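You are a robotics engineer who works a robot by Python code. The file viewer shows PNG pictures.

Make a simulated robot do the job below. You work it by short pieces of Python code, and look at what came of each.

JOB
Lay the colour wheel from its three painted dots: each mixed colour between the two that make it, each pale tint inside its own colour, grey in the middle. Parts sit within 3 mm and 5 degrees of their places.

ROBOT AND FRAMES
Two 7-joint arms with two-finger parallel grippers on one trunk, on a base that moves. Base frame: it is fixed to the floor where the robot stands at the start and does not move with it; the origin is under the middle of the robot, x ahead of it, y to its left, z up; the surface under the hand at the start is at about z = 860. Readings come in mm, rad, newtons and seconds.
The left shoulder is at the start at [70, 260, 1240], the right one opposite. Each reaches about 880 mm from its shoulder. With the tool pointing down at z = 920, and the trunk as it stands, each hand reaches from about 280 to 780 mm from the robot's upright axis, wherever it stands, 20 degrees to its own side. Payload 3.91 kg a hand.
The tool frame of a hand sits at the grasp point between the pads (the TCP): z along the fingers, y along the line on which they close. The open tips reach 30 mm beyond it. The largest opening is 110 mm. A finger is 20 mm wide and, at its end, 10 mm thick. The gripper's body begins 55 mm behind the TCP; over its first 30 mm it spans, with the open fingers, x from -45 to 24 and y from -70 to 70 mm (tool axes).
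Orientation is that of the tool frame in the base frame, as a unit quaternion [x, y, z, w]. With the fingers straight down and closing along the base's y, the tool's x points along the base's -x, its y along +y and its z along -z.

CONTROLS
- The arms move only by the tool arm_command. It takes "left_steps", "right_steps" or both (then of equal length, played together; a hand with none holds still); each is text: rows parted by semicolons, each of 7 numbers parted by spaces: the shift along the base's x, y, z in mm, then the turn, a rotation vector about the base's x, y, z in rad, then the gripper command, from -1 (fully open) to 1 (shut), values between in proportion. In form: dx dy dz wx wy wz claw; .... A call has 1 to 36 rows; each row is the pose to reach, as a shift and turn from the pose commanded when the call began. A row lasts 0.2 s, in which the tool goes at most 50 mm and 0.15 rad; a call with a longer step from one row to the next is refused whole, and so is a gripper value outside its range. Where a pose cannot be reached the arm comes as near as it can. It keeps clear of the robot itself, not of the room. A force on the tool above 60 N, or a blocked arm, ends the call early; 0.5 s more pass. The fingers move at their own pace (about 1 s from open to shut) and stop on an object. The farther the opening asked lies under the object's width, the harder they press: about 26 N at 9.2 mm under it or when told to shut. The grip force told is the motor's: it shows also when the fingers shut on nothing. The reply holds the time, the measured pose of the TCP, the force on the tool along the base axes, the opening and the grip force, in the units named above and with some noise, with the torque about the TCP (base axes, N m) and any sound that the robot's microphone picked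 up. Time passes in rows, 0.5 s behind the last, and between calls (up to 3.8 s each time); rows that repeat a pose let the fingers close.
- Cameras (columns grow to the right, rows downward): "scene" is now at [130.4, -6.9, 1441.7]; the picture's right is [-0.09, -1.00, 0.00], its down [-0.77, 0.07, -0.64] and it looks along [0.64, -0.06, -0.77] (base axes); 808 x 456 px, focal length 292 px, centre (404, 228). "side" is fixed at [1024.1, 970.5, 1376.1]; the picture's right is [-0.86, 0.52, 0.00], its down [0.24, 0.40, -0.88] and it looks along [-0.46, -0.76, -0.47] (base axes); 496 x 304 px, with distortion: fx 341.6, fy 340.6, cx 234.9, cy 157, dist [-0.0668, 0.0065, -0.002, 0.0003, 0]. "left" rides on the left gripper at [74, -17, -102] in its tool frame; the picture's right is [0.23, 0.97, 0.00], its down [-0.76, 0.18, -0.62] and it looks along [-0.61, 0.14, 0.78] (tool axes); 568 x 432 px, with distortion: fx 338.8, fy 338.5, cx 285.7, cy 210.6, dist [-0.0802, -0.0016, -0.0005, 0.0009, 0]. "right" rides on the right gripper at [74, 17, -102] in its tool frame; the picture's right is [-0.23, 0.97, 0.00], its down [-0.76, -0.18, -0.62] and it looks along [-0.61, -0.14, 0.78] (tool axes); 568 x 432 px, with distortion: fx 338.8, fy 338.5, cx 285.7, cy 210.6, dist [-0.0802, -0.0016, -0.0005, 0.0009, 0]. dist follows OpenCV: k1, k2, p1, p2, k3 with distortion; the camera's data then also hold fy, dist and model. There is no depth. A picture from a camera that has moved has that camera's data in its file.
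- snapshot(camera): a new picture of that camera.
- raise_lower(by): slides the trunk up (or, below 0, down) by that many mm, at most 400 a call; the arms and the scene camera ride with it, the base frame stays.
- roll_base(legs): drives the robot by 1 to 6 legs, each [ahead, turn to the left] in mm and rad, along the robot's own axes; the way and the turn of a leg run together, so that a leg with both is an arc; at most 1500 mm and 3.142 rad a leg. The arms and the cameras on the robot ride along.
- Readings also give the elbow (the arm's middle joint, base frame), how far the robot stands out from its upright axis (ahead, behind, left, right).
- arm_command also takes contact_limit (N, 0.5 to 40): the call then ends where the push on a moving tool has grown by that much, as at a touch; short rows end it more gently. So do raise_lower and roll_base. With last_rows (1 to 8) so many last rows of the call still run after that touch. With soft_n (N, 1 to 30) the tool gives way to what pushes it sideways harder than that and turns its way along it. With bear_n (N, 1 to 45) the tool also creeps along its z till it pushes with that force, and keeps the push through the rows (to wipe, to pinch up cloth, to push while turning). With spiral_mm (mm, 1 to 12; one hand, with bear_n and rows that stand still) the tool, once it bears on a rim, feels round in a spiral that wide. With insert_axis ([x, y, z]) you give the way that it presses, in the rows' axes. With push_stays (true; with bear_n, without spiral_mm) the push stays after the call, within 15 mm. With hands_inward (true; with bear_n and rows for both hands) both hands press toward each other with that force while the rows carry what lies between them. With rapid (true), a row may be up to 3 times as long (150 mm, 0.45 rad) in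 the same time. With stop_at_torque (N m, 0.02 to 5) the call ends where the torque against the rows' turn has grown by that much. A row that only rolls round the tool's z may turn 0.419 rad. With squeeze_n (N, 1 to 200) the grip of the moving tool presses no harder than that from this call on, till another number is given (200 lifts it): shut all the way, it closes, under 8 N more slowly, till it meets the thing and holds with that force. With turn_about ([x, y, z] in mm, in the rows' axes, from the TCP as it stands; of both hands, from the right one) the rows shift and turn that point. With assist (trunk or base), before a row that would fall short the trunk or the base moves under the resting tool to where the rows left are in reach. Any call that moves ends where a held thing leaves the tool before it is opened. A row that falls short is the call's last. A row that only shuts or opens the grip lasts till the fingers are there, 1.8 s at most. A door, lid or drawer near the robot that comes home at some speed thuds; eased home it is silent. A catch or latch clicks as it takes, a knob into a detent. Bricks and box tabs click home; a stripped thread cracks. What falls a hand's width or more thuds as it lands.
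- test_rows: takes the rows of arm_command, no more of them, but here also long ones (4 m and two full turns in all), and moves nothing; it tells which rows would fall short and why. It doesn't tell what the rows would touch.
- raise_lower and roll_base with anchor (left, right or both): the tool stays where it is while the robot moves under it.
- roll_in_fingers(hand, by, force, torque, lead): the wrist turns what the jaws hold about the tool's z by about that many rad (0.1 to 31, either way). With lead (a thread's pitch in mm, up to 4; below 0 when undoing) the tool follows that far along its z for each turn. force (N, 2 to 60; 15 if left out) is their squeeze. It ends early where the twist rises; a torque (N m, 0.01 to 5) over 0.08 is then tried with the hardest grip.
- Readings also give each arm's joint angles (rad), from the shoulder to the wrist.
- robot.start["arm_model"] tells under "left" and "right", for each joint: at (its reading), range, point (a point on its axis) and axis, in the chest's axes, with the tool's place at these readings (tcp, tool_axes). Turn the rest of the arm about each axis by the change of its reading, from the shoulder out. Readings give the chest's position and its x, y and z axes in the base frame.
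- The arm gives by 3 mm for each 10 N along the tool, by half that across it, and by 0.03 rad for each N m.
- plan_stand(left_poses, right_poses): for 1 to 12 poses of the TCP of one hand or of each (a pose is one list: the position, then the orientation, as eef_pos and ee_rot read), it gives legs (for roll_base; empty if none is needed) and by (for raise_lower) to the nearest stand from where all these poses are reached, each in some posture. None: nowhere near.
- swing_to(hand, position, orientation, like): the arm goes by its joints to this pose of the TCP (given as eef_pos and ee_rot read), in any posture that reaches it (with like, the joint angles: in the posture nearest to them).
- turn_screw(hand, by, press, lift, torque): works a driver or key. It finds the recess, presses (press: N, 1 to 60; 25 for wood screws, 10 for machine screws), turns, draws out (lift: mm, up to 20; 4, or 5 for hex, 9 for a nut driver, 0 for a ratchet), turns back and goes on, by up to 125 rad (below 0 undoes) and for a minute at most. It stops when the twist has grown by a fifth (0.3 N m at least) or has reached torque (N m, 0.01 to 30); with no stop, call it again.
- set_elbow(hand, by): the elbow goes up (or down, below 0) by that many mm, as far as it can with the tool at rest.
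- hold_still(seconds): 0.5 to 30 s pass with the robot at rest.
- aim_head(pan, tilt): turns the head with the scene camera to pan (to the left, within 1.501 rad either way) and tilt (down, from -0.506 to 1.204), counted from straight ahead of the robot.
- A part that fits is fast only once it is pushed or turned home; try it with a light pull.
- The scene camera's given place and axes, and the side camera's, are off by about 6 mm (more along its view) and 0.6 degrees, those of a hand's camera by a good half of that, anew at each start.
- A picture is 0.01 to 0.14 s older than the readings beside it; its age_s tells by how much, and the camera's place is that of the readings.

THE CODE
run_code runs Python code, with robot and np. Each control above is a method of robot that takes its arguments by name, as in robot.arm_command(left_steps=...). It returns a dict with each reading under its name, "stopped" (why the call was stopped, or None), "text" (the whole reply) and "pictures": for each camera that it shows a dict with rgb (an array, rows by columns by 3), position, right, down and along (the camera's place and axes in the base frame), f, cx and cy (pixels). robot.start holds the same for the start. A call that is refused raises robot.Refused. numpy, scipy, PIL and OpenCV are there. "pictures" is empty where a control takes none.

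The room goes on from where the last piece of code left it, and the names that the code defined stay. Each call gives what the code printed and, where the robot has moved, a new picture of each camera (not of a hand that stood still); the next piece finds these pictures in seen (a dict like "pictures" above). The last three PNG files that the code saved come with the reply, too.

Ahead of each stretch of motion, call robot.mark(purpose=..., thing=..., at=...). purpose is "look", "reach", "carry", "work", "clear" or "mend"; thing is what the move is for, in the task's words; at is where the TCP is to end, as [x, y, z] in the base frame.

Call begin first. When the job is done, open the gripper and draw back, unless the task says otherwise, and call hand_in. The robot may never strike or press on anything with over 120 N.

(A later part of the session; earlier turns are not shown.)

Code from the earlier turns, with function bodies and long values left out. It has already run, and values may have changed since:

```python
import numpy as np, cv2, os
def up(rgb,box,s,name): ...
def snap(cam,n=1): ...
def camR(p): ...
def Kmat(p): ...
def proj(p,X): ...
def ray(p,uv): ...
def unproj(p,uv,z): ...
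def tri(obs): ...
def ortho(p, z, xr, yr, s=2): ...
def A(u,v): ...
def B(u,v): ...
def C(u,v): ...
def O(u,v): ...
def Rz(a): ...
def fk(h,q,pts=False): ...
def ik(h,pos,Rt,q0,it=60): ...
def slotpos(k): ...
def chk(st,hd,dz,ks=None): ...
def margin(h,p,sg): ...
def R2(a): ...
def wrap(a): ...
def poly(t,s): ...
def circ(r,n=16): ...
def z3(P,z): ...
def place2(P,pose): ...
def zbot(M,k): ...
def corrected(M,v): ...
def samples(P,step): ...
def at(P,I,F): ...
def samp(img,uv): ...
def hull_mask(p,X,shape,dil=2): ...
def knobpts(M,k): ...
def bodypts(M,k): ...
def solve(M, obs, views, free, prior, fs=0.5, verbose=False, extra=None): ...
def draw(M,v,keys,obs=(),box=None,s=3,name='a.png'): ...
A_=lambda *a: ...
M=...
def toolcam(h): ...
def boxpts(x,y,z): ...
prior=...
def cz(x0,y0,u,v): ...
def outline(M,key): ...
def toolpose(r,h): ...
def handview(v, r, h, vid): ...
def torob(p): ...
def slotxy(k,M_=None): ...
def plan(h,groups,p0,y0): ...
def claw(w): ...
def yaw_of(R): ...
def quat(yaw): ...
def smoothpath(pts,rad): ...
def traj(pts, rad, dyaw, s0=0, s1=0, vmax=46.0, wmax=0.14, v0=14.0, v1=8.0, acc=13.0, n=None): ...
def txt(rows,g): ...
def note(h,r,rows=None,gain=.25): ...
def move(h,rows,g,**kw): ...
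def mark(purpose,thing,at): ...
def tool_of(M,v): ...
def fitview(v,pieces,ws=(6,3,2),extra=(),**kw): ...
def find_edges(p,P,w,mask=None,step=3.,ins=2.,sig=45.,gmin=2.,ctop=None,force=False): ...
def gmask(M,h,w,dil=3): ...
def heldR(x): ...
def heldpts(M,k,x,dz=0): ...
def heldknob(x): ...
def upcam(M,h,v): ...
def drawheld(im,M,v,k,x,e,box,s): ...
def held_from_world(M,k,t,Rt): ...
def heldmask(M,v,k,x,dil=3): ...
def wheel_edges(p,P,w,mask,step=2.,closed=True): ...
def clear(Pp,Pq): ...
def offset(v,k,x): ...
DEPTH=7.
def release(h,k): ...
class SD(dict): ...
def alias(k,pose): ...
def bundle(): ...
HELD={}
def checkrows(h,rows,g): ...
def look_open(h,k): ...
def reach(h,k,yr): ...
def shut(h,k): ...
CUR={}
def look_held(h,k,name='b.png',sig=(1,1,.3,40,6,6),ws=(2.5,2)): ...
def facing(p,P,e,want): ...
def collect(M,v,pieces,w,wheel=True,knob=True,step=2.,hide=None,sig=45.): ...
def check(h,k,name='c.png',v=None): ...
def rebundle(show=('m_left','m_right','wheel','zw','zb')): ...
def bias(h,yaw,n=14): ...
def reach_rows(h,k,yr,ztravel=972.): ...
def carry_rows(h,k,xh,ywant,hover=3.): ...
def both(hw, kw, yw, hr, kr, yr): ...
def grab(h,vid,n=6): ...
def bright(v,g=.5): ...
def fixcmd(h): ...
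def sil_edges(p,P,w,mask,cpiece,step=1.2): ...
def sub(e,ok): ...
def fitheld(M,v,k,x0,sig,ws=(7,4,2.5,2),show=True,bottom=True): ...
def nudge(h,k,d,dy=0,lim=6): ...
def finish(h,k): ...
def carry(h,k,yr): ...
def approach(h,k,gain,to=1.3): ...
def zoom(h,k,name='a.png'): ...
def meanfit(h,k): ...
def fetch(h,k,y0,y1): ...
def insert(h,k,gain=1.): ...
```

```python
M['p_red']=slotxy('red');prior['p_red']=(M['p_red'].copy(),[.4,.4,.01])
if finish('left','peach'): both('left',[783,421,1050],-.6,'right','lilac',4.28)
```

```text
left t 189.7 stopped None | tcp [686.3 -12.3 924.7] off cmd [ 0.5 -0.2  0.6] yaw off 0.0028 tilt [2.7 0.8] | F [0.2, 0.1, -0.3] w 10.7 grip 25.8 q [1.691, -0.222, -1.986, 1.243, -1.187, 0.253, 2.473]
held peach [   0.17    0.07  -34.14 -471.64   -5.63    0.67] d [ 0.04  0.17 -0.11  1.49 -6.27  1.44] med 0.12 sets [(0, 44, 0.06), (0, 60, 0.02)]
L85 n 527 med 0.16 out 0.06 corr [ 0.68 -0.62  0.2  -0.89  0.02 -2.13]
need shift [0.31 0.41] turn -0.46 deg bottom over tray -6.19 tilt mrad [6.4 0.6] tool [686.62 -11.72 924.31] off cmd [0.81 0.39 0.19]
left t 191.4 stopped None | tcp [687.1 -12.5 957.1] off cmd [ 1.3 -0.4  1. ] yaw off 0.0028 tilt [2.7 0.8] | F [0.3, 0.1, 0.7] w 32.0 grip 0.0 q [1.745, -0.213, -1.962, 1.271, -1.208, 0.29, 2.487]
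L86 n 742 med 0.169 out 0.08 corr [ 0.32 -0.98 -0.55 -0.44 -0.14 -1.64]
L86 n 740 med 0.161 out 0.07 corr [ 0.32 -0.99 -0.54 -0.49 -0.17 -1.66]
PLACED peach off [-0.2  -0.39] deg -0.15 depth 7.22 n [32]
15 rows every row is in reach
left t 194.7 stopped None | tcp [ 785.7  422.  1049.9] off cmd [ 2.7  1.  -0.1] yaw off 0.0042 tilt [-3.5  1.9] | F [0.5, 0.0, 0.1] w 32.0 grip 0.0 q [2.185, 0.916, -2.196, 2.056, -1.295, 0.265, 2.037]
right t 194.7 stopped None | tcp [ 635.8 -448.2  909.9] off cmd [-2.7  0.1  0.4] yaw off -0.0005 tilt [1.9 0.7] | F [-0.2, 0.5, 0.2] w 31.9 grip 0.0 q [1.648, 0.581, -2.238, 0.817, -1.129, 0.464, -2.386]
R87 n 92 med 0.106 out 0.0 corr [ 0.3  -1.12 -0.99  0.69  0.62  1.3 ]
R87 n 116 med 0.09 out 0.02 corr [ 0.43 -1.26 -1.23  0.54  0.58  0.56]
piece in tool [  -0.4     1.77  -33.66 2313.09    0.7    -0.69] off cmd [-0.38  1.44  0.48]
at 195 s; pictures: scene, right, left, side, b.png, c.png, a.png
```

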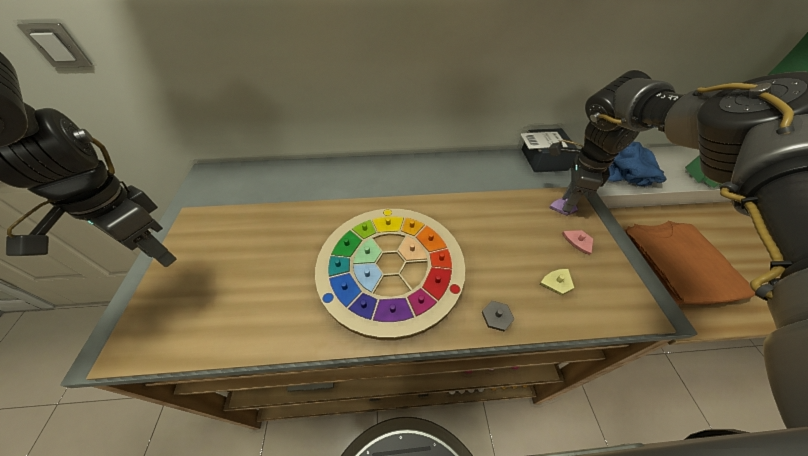

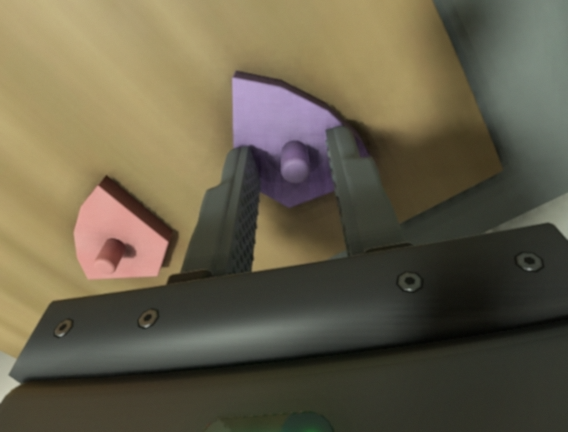

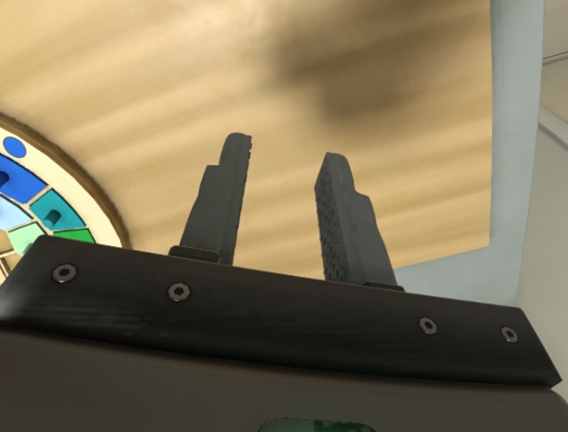

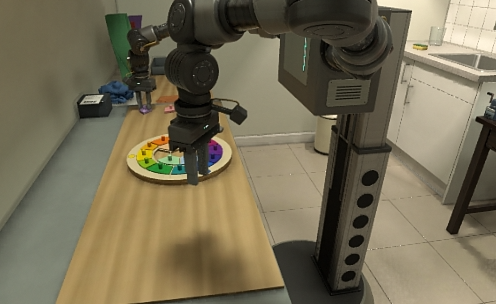

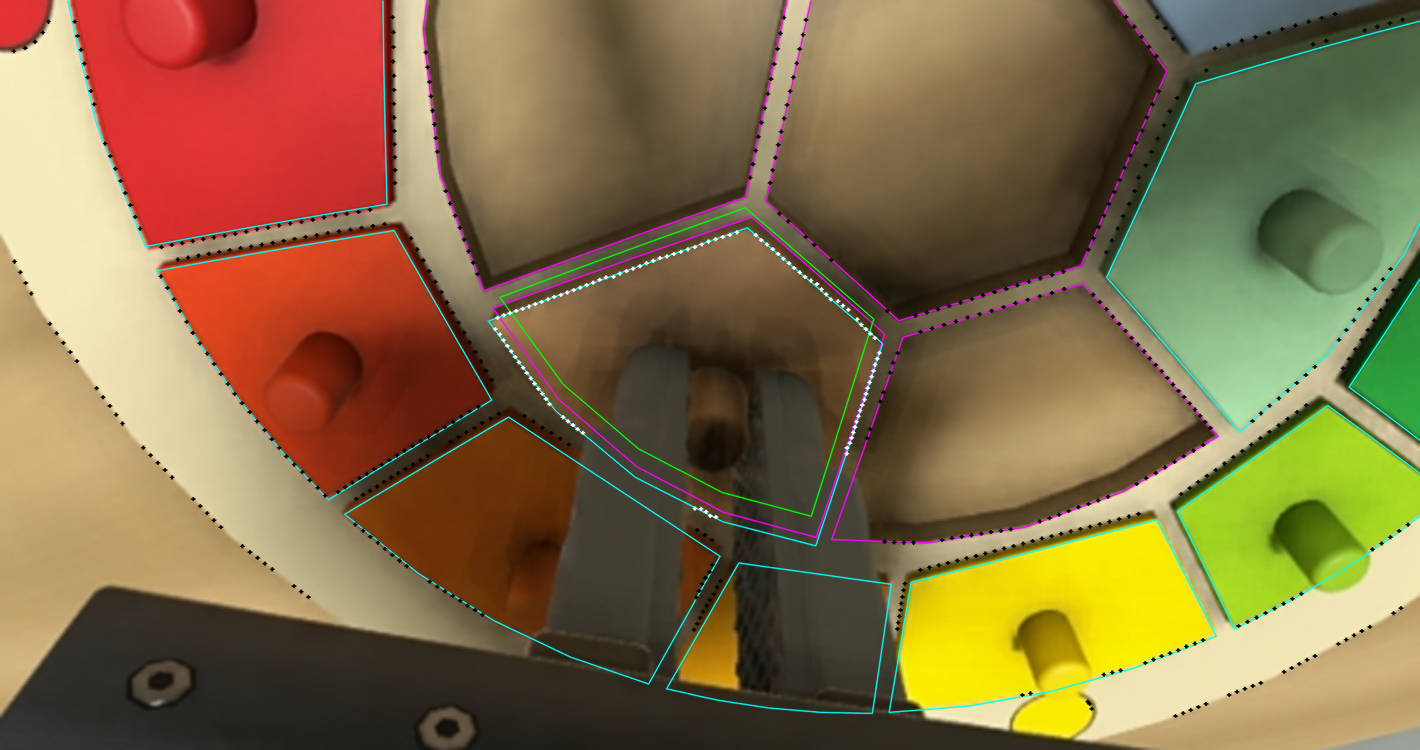

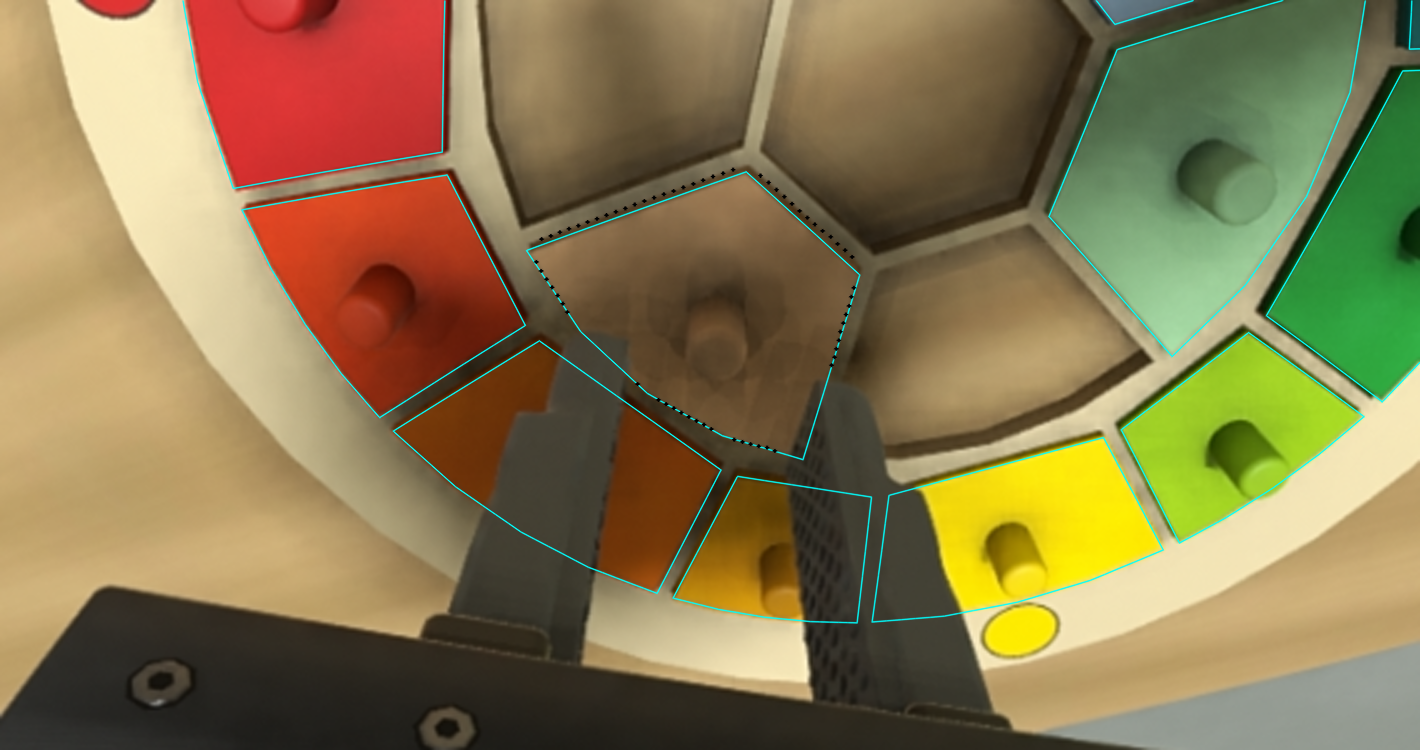

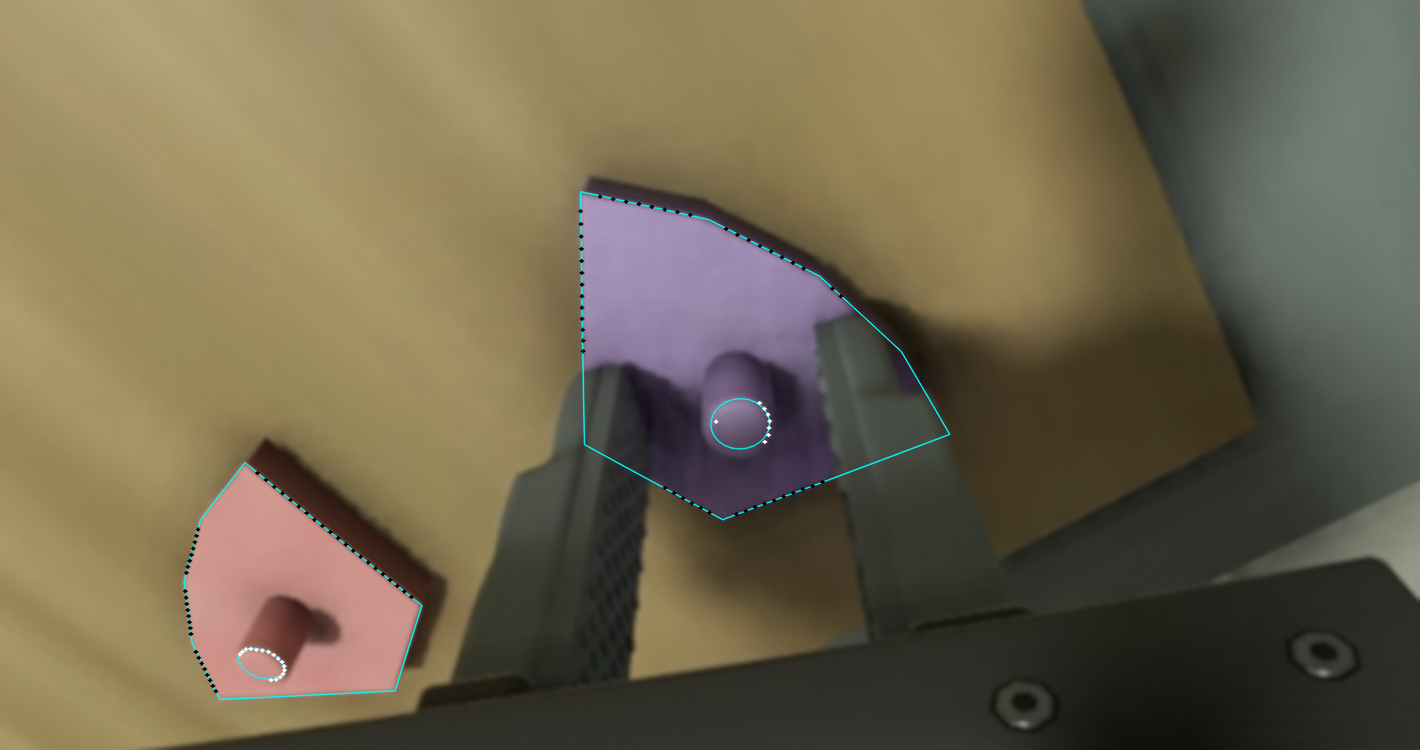

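```python
shut('right','lilac');carry('right','lilac',.82);meanfit('right','lilac');zoom('right','lilac')
```

```text
right t 195.5 stopped None | tcp [ 635.8 -448.4  909.5] off cmd [-2.7 -0.1 -0. ] yaw off -0.0005 tilt [ 2.6 -1.1] | F [0.7, -0.1, 0.0] w 10.6 grip 26.4 q [1.648, 0.581, -2.238, 0.817, -1.129, 0.464, -2.386]
held lilac [  -0.5    -0.07  -33.63 2310.03    1.49   -0.73] d [-0.11 -0.07  0.03 -3.05  0.79 -0.04] med 0.12 sets [(0, 53, 0.07), (0, 53, -0.07), (0, 45, 0.05), (-10, 54, -1.77)]
right t 202.0 stopped None | tcp [624.1  71.7 932.9] off cmd [-1.8  1.3  0.2] yaw off 0.0045 tilt [-1.3  5.9] | F [-0.4, 0.8, -0.7] w 10.6 grip 26.1 q [1.703, -0.014, -1.892, 1.813, -1.227, 0.056, 2.566]
31 rows
held lilac [  -0.54   -0.11  -33.62 2310.97    1.     -2.  ] d [-0.04 -0.03  0.01  0.93 -0.49 -1.26] med 0.61 sets [(0, 52, -0.84), (0, 53, 0.67), (0, 41, -0.05), (-10, 54, 0.24)]
R89 n 563 med 0.166 out 0.07 corr [-0.93 -1.08 -0.34 -0.4   0.28 -0.95]
need shift [ 1.77 -1.5 ] turn -0.34 deg bottom over tray 2.65 tilt mrad [ 2.1 -0.8] tool [623.42  71.76 932.64] off cmd [-2.45  1.4  -0.09]
mean [  -0.52   -0.09  -33.63 2310.5     1.25   -1.36]
need shift [ 1.77 -1.52] turn -0.31 deg bottom over tray 2.65 tilt mrad [ 2.8 -0.8] tool [623.42  71.76 932.64] off cmd [-2.45  1.4  -0.09]
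at 202 s; pictures: scene, right, side, b.png, a.png
```

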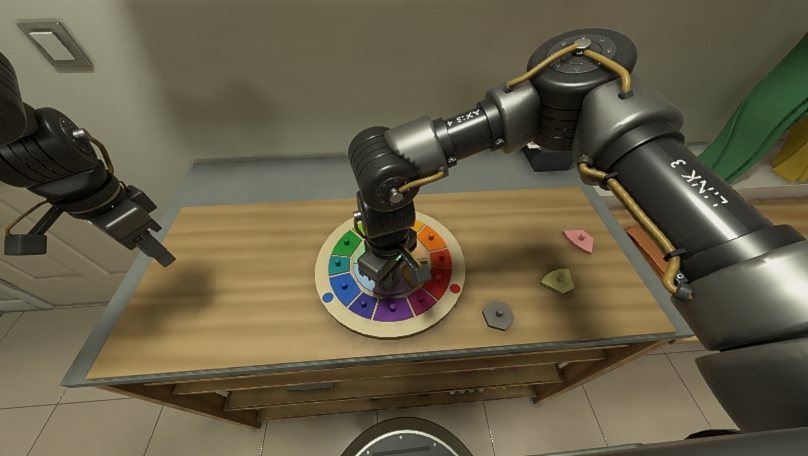

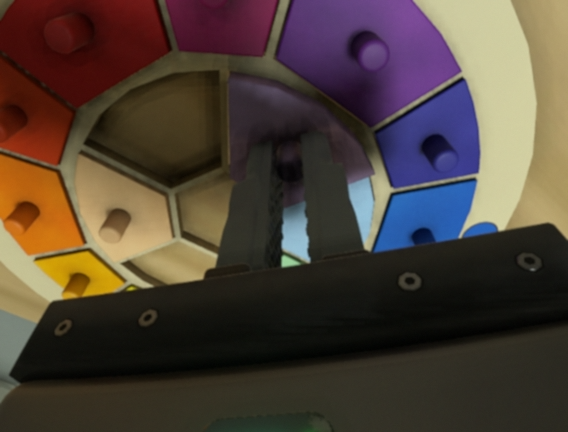

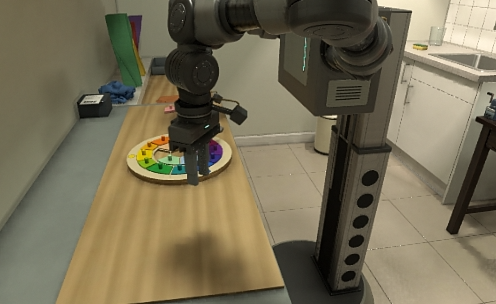

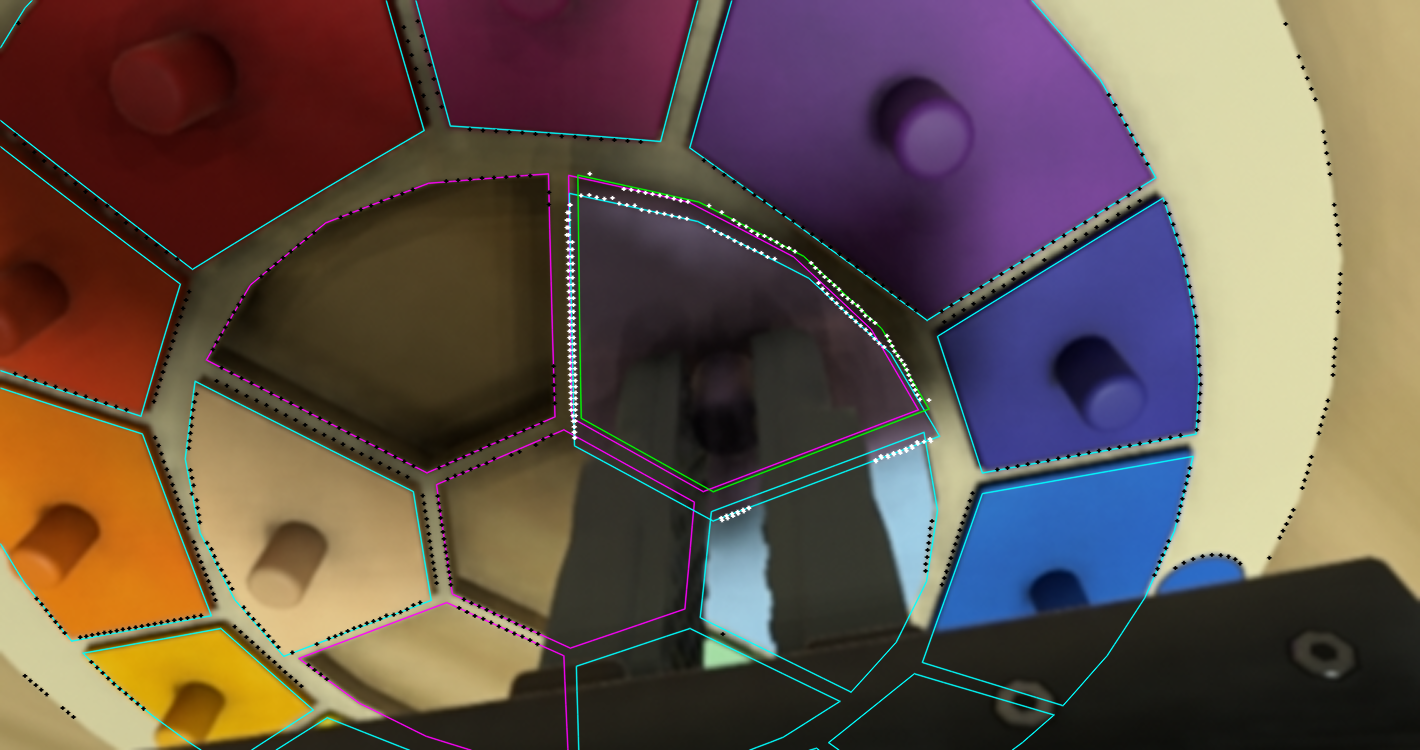

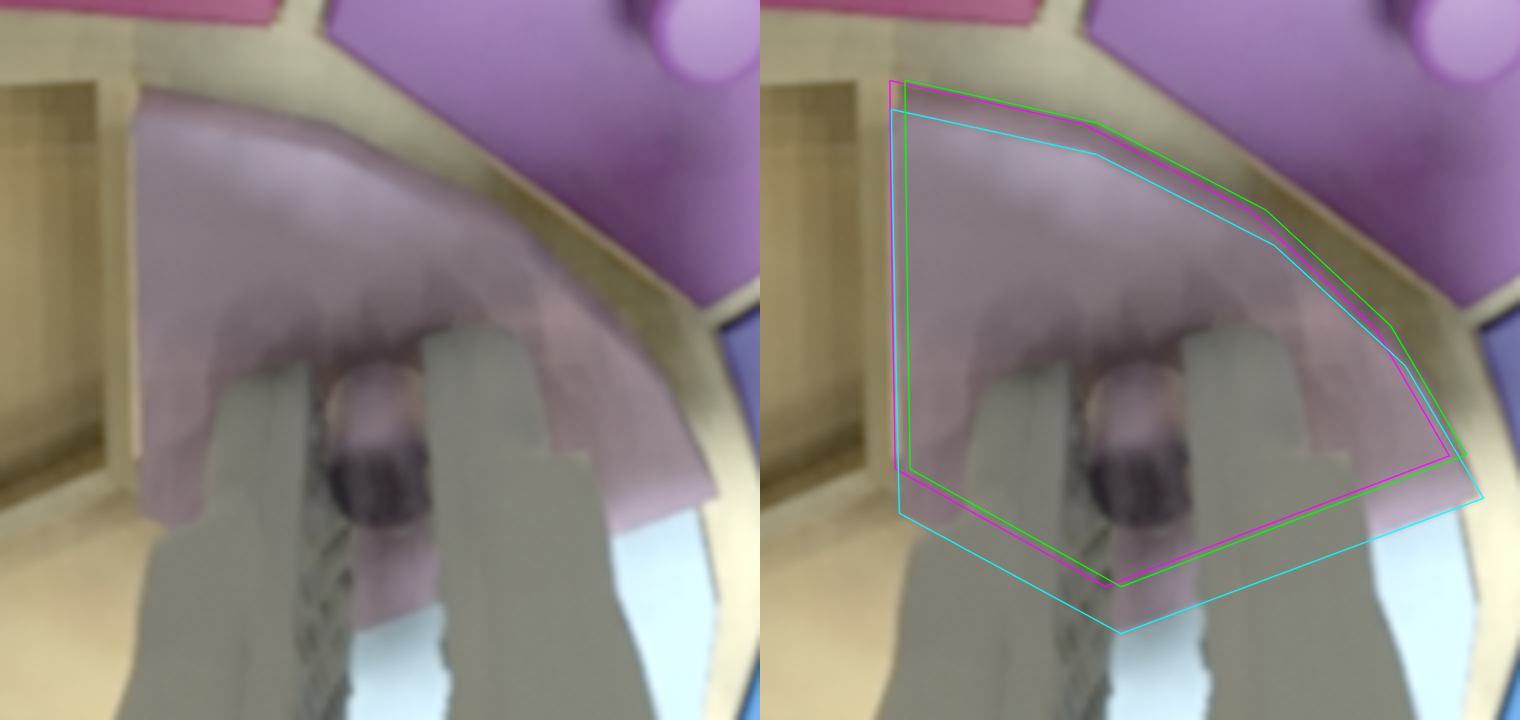

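```python
approach('right','lilac',.8,to=1.2);zoom('right','lilac')
```

```text
right t 202.9 stopped None | tcp [626.8  70.1 931.6] off cmd [-0.5  1.   0.3] yaw off 0.0022 tilt [-1.3  5.9] | F [-1.0, -0.2, 0.0] w 10.6 grip 26.0 q [1.7, -0.012, -1.894, 1.805, -1.225, 0.056, 2.564]
held lilac [  -0.46   -0.02  -33.64 2309.8     0.52   -2.13] d [ 0.06  0.07 -0.01 -0.7  -0.73 -0.77] med 0.24 sets [(0, 41, 0.15), (0, 53, 0.01), (0, 37, -0.07), (-10, 60, 0.21)]
R90 n 565 med 0.175 out 0.09 corr [-0.15 -1.39 -0.83 -0.74  0.02 -0.2 ]
need shift [-0.15  0.17] turn 0.24 deg bottom over tray 1.18 tilt mrad [ 2.5 -0.3] tool [625.33  69.98 931.19] off cmd [-1.96  0.84 -0.1 ]
at 203 s; pictures: scene, side, b.png, a.png
```

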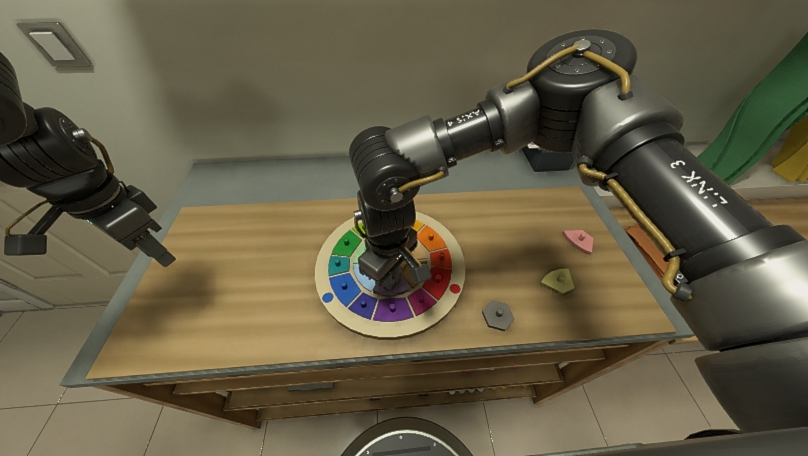

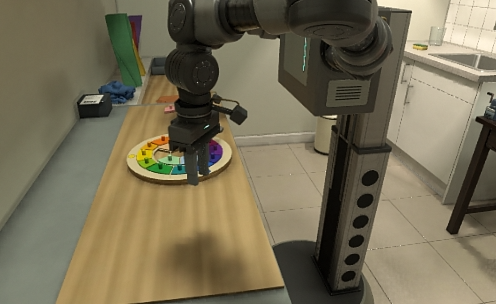

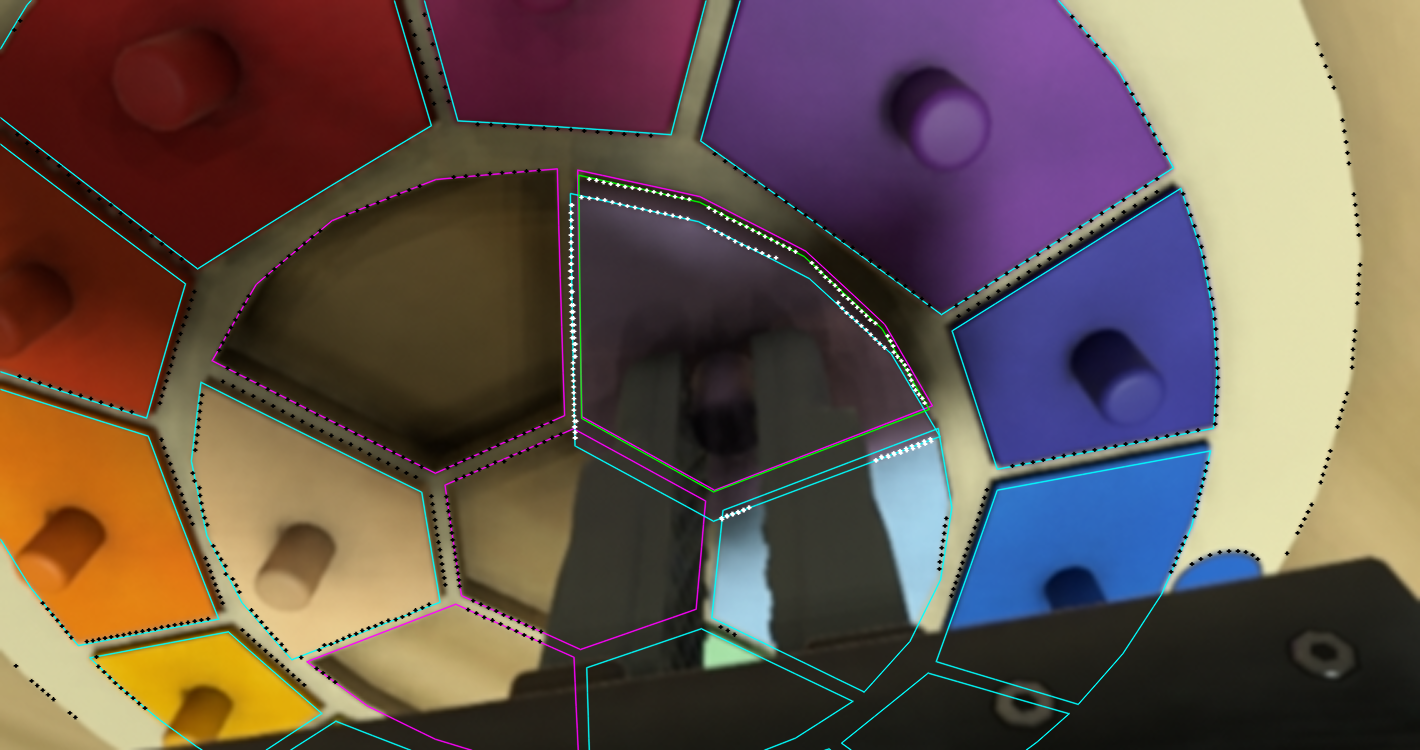

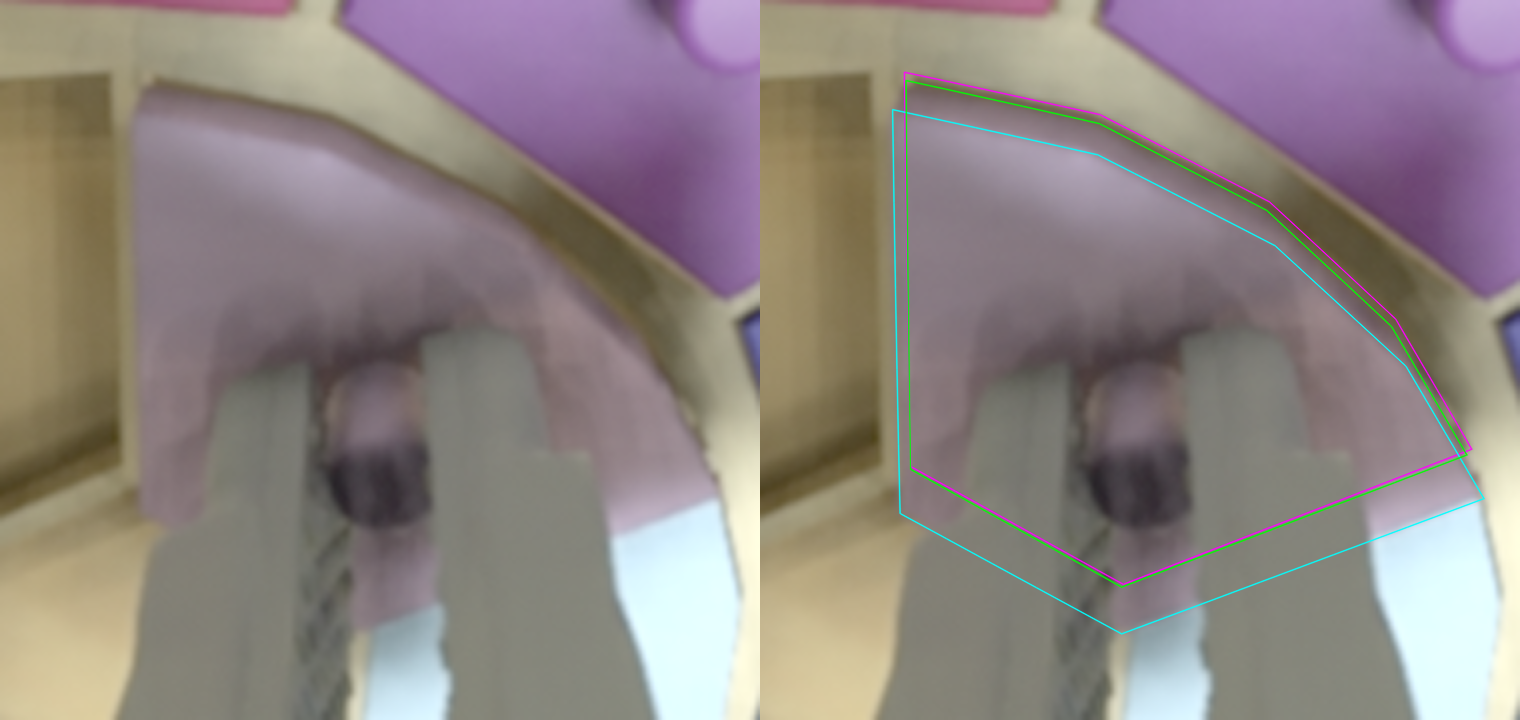

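```python
if finish('right','lilac'): fetch('right','lyellow',.9,.53)
```

```text
right t 204.7 stopped None | tcp [626.   69.3 923.5] off cmd [-1.2 -0.   0.3] yaw off -0.0020 tilt [-1.3  5.9] | F [1.0, 0.1, -0.5] w 10.6 grip 25.9 q [1.686, -0.016, -1.92, 1.796, -1.203, 0.038, 2.559]
held lilac [  -0.42   -0.06  -33.71 2310.55   -1.42   -2.02] d [ 0.04 -0.04 -0.07  0.75 -1.93  0.11] med 0.12 sets [(0, 43, 0.14), (0, 53, -0.04), (0, 45, 0.02), (-10, 7, 0.81)]
R91 n 527 med 0.209 out 0.09 corr [-0.31 -0.7  -0.91 -0.49  0.1  -0.31]
need shift [0.36 0.67] turn 0.17 deg bottom over tray -6.55 tilt mrad [1.2 0.8] tool [624.75  69.49 923.53] off cmd [-2.41  0.19  0.38]
right t 206.3 stopped None | tcp [626.   70.5 957.5] off cmd [-1.2  1.2  2.3] yaw off -0.0020 tilt [-0.9  3.9] | F [-0.5, -0.4, -0.2] w 31.8 grip 0.1 q [1.744, -0.003, -1.869, 1.826, -1.237, 0.096, 2.581]
R92 n 771 med 0.215 out 0.08 corr [-0.66 -1.16 -0.51 -0.22  0.45 -0.66]
R92 n 768 med 0.2 out 0.04 corr [-0.7  -1.17 -0.5  -0.31  0.6  -0.47]
PLACED lilac off [ 0.04 -0.36] deg -0.09 depth 8.18 n [19]
right t 209.5 stopped None | tcp [ 479.2 -259.   909.2] off cmd [-1.6  2.5 -0.3] yaw off -0.0044 tilt [-3.   3.4] | F [0.8, -0.3, 0.7] w 31.8 grip 0.1 q [1.752, 0.953, -2.091, 2.117, -1.199, -0.098, 1.798]
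13 rows
R93 n 108 med 0.122 out 0.01 corr [-1.5  -0.27 -0.9  -0.24  0.33  0.46]
R93 n 117 med 0.079 out 0.08 corr [-1.36 -0.09 -0.71 -0.03 -0.62  1.15]
piece in tool [  -0.42   -1.07  -33.65 -543.75    0.38   -3.77] off cmd [-1.58  1.46  0.52]
right t 210.2 stopped None | tcp [ 479.4 -259.   909.2] off cmd [-1.4  2.5 -0.3] yaw off 0.0019 tilt [-2.4  1.4] | F [0.2, -0.4, 0.9] w 10.7 grip 26.4 q [1.752, 0.953, -2.091, 2.117, -1.199, -0.098, 1.791]
held lyellow [  -0.38   -0.47  -34.05 -556.12   -5.41   -3.68] d [  0.04  -0.47  -0.4  -12.37  -5.79   0.08] med 0.23 sets [(0, 59, 0.15), (0, 61, 0.11)]
right t 213.7 stopped None | tcp [735.5  24.2 934.4] off cmd [-0.6 -0.1  1.4] yaw off 0.0007 tilt [0. 0.] | F [0.3, 0.5, 0.1] w 10.7 grip 25.6 q [1.705, -0.066, -1.991, 1.302, -1.189, 0.239, 2.417]
15 rows
held lyellow [  -0.24   -0.32  -33.92 -559.85   -3.84   -2.61] d [ 0.14  0.14  0.13 -3.73  1.57  1.08] med 0.19 sets [(0, 59, -0.56), (0, 61, 0.0)]
R95 n 411 med 0.239 out 0.04 corr [-0.83 -1.14 -0.21 -0.7  -0.36 -1.66]
need shift [-0.74  1.12] turn 0.15 deg bottom over tray 3.11 tilt mrad [-3.8  5.5] tool [734.75  24.02 933.4 ] off cmd [-1.31 -0.32  0.43]
mean [  -0.31   -0.4   -33.98 -557.99   -4.62   -3.14]
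need shift [-0.69  1.21] turn 0.04 deg bottom over tray 3.05 tilt mrad [-4.4  6.1] tool [734.75  24.02 933.4 ] off cmd [-1.31 -0.32  0.43]
at 214 s; pictures: scene, right, side, c.png, b.png, a.png
```

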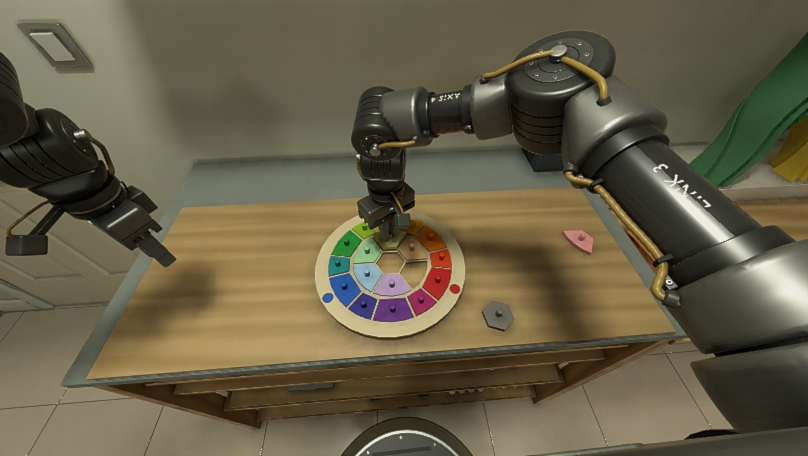

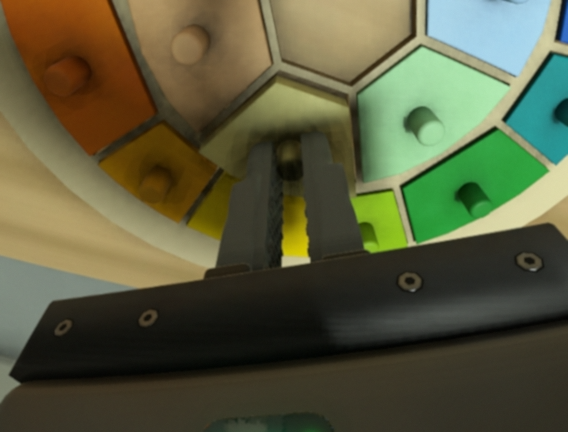

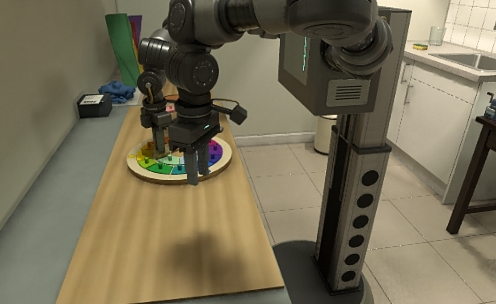

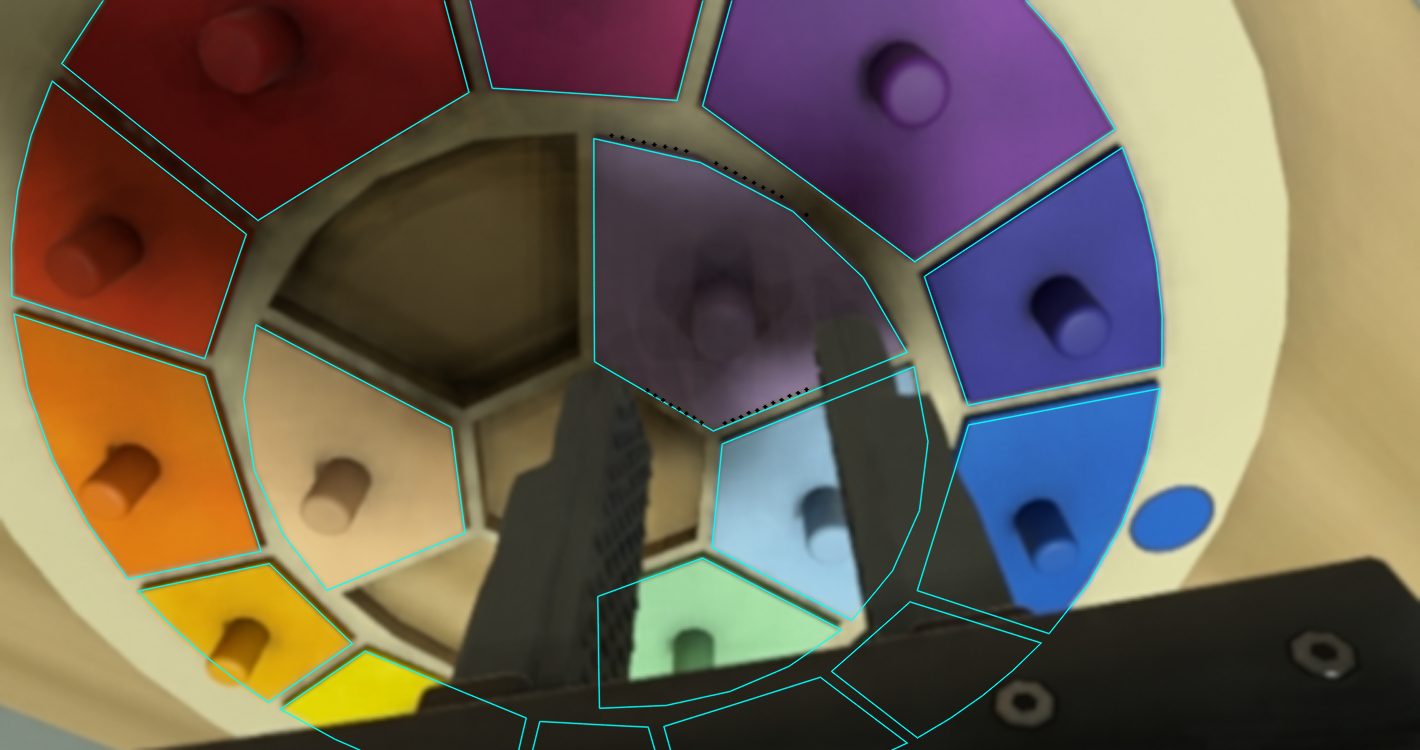

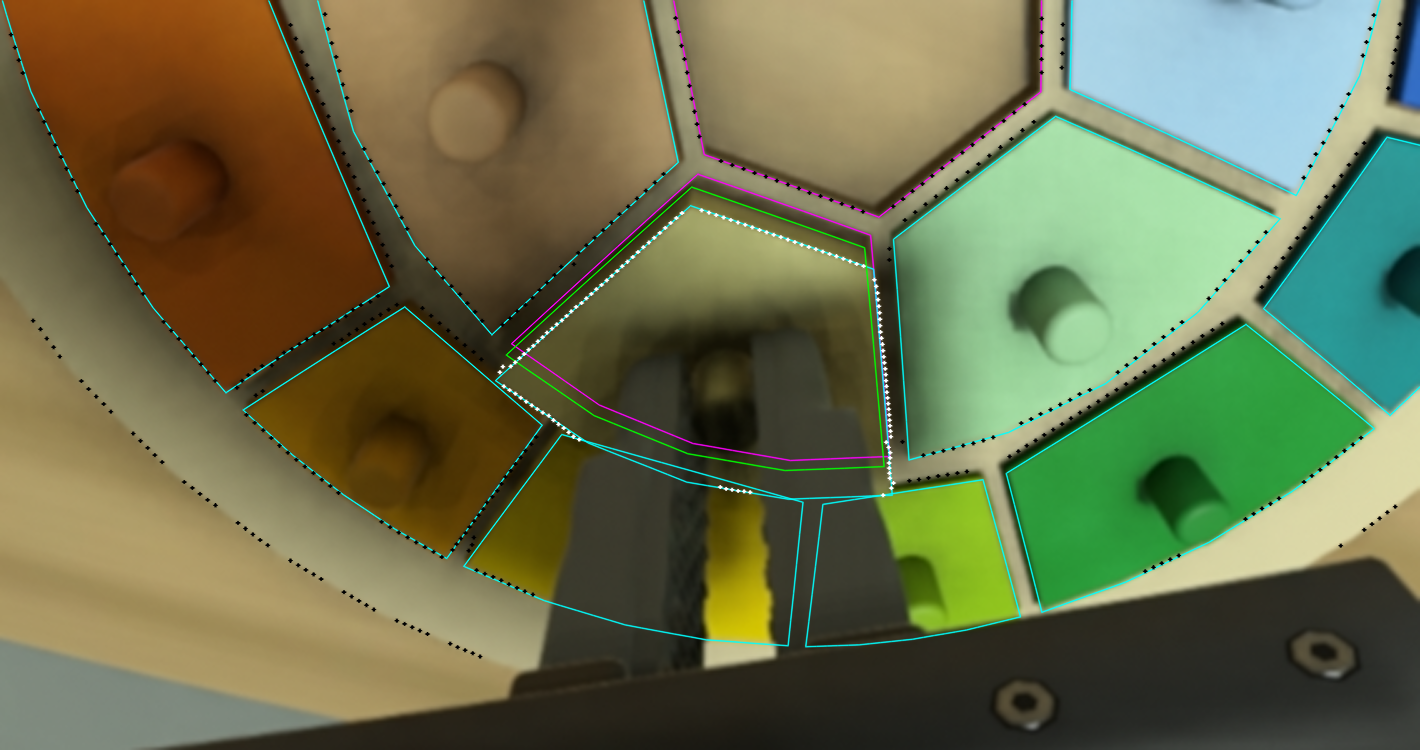

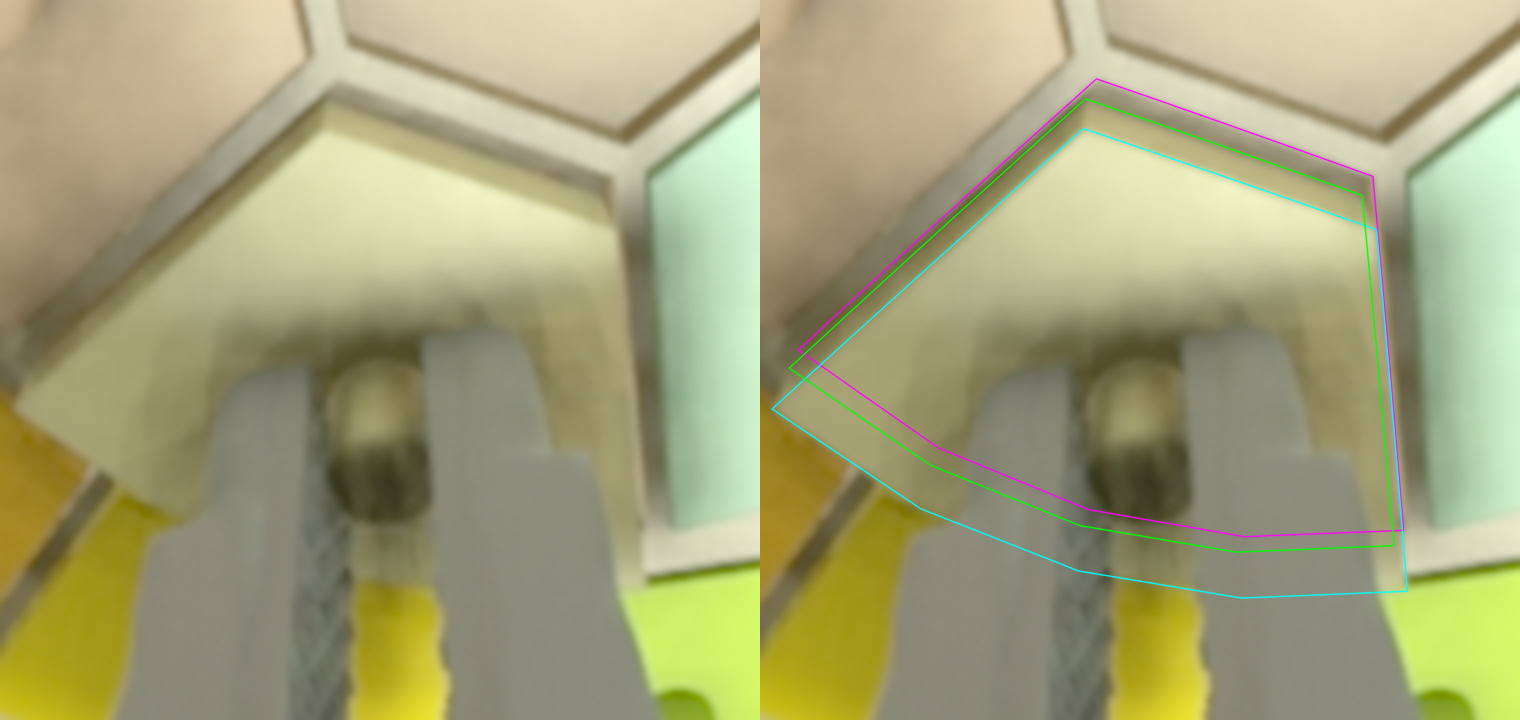

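```python
CUR['off']=(A_(-.7,1.1),CUR['off'][1],CUR['off'][2])
if finish('right','lyellow'): fetch('right','pink',.5,2.62)
```

```text
right t 215.7 stopped stopped in row 7 (right hand): the force on the tool changed by as much as was asked; the commanded pose now lies on the row's line, as far along as the tool got | tcp [733.8  24.4 929.9] off cmd [-1.6 -0.9  6.9] yaw off -0.0001 tilt [-2.  -0.2] | F [0.2, -0.1, 1.0] w 10.7 grip 25.8 q [1.695, -0.068, -1.99, 1.3, -1.189, 0.23, 2.419]
held lyellow [  -0.28   -0.42  -33.98 -558.18   -4.55    5.59] d [ 0.04 -0.03  0.   -0.19  0.07  8.73] med 0.07 sets [(0, 59, -0.02), (0, 61, 0.03), (-10, 4, -0.33)]
R96 n 406 med 0.228 out 0.03 corr [ 0.24 -1.15 -0.26 -0.7  -0.2  -1.5 ]
need shift [ 0.68 -0.6 ] turn 0.06 deg bottom over tray -0.87 tilt mrad [4.2 7.9] tool [733.42  25.89 929.48] off cmd [-0.38  1.49 -0.42]
NOT IN
at 216 s; pictures: scene, right, side, b.png
```

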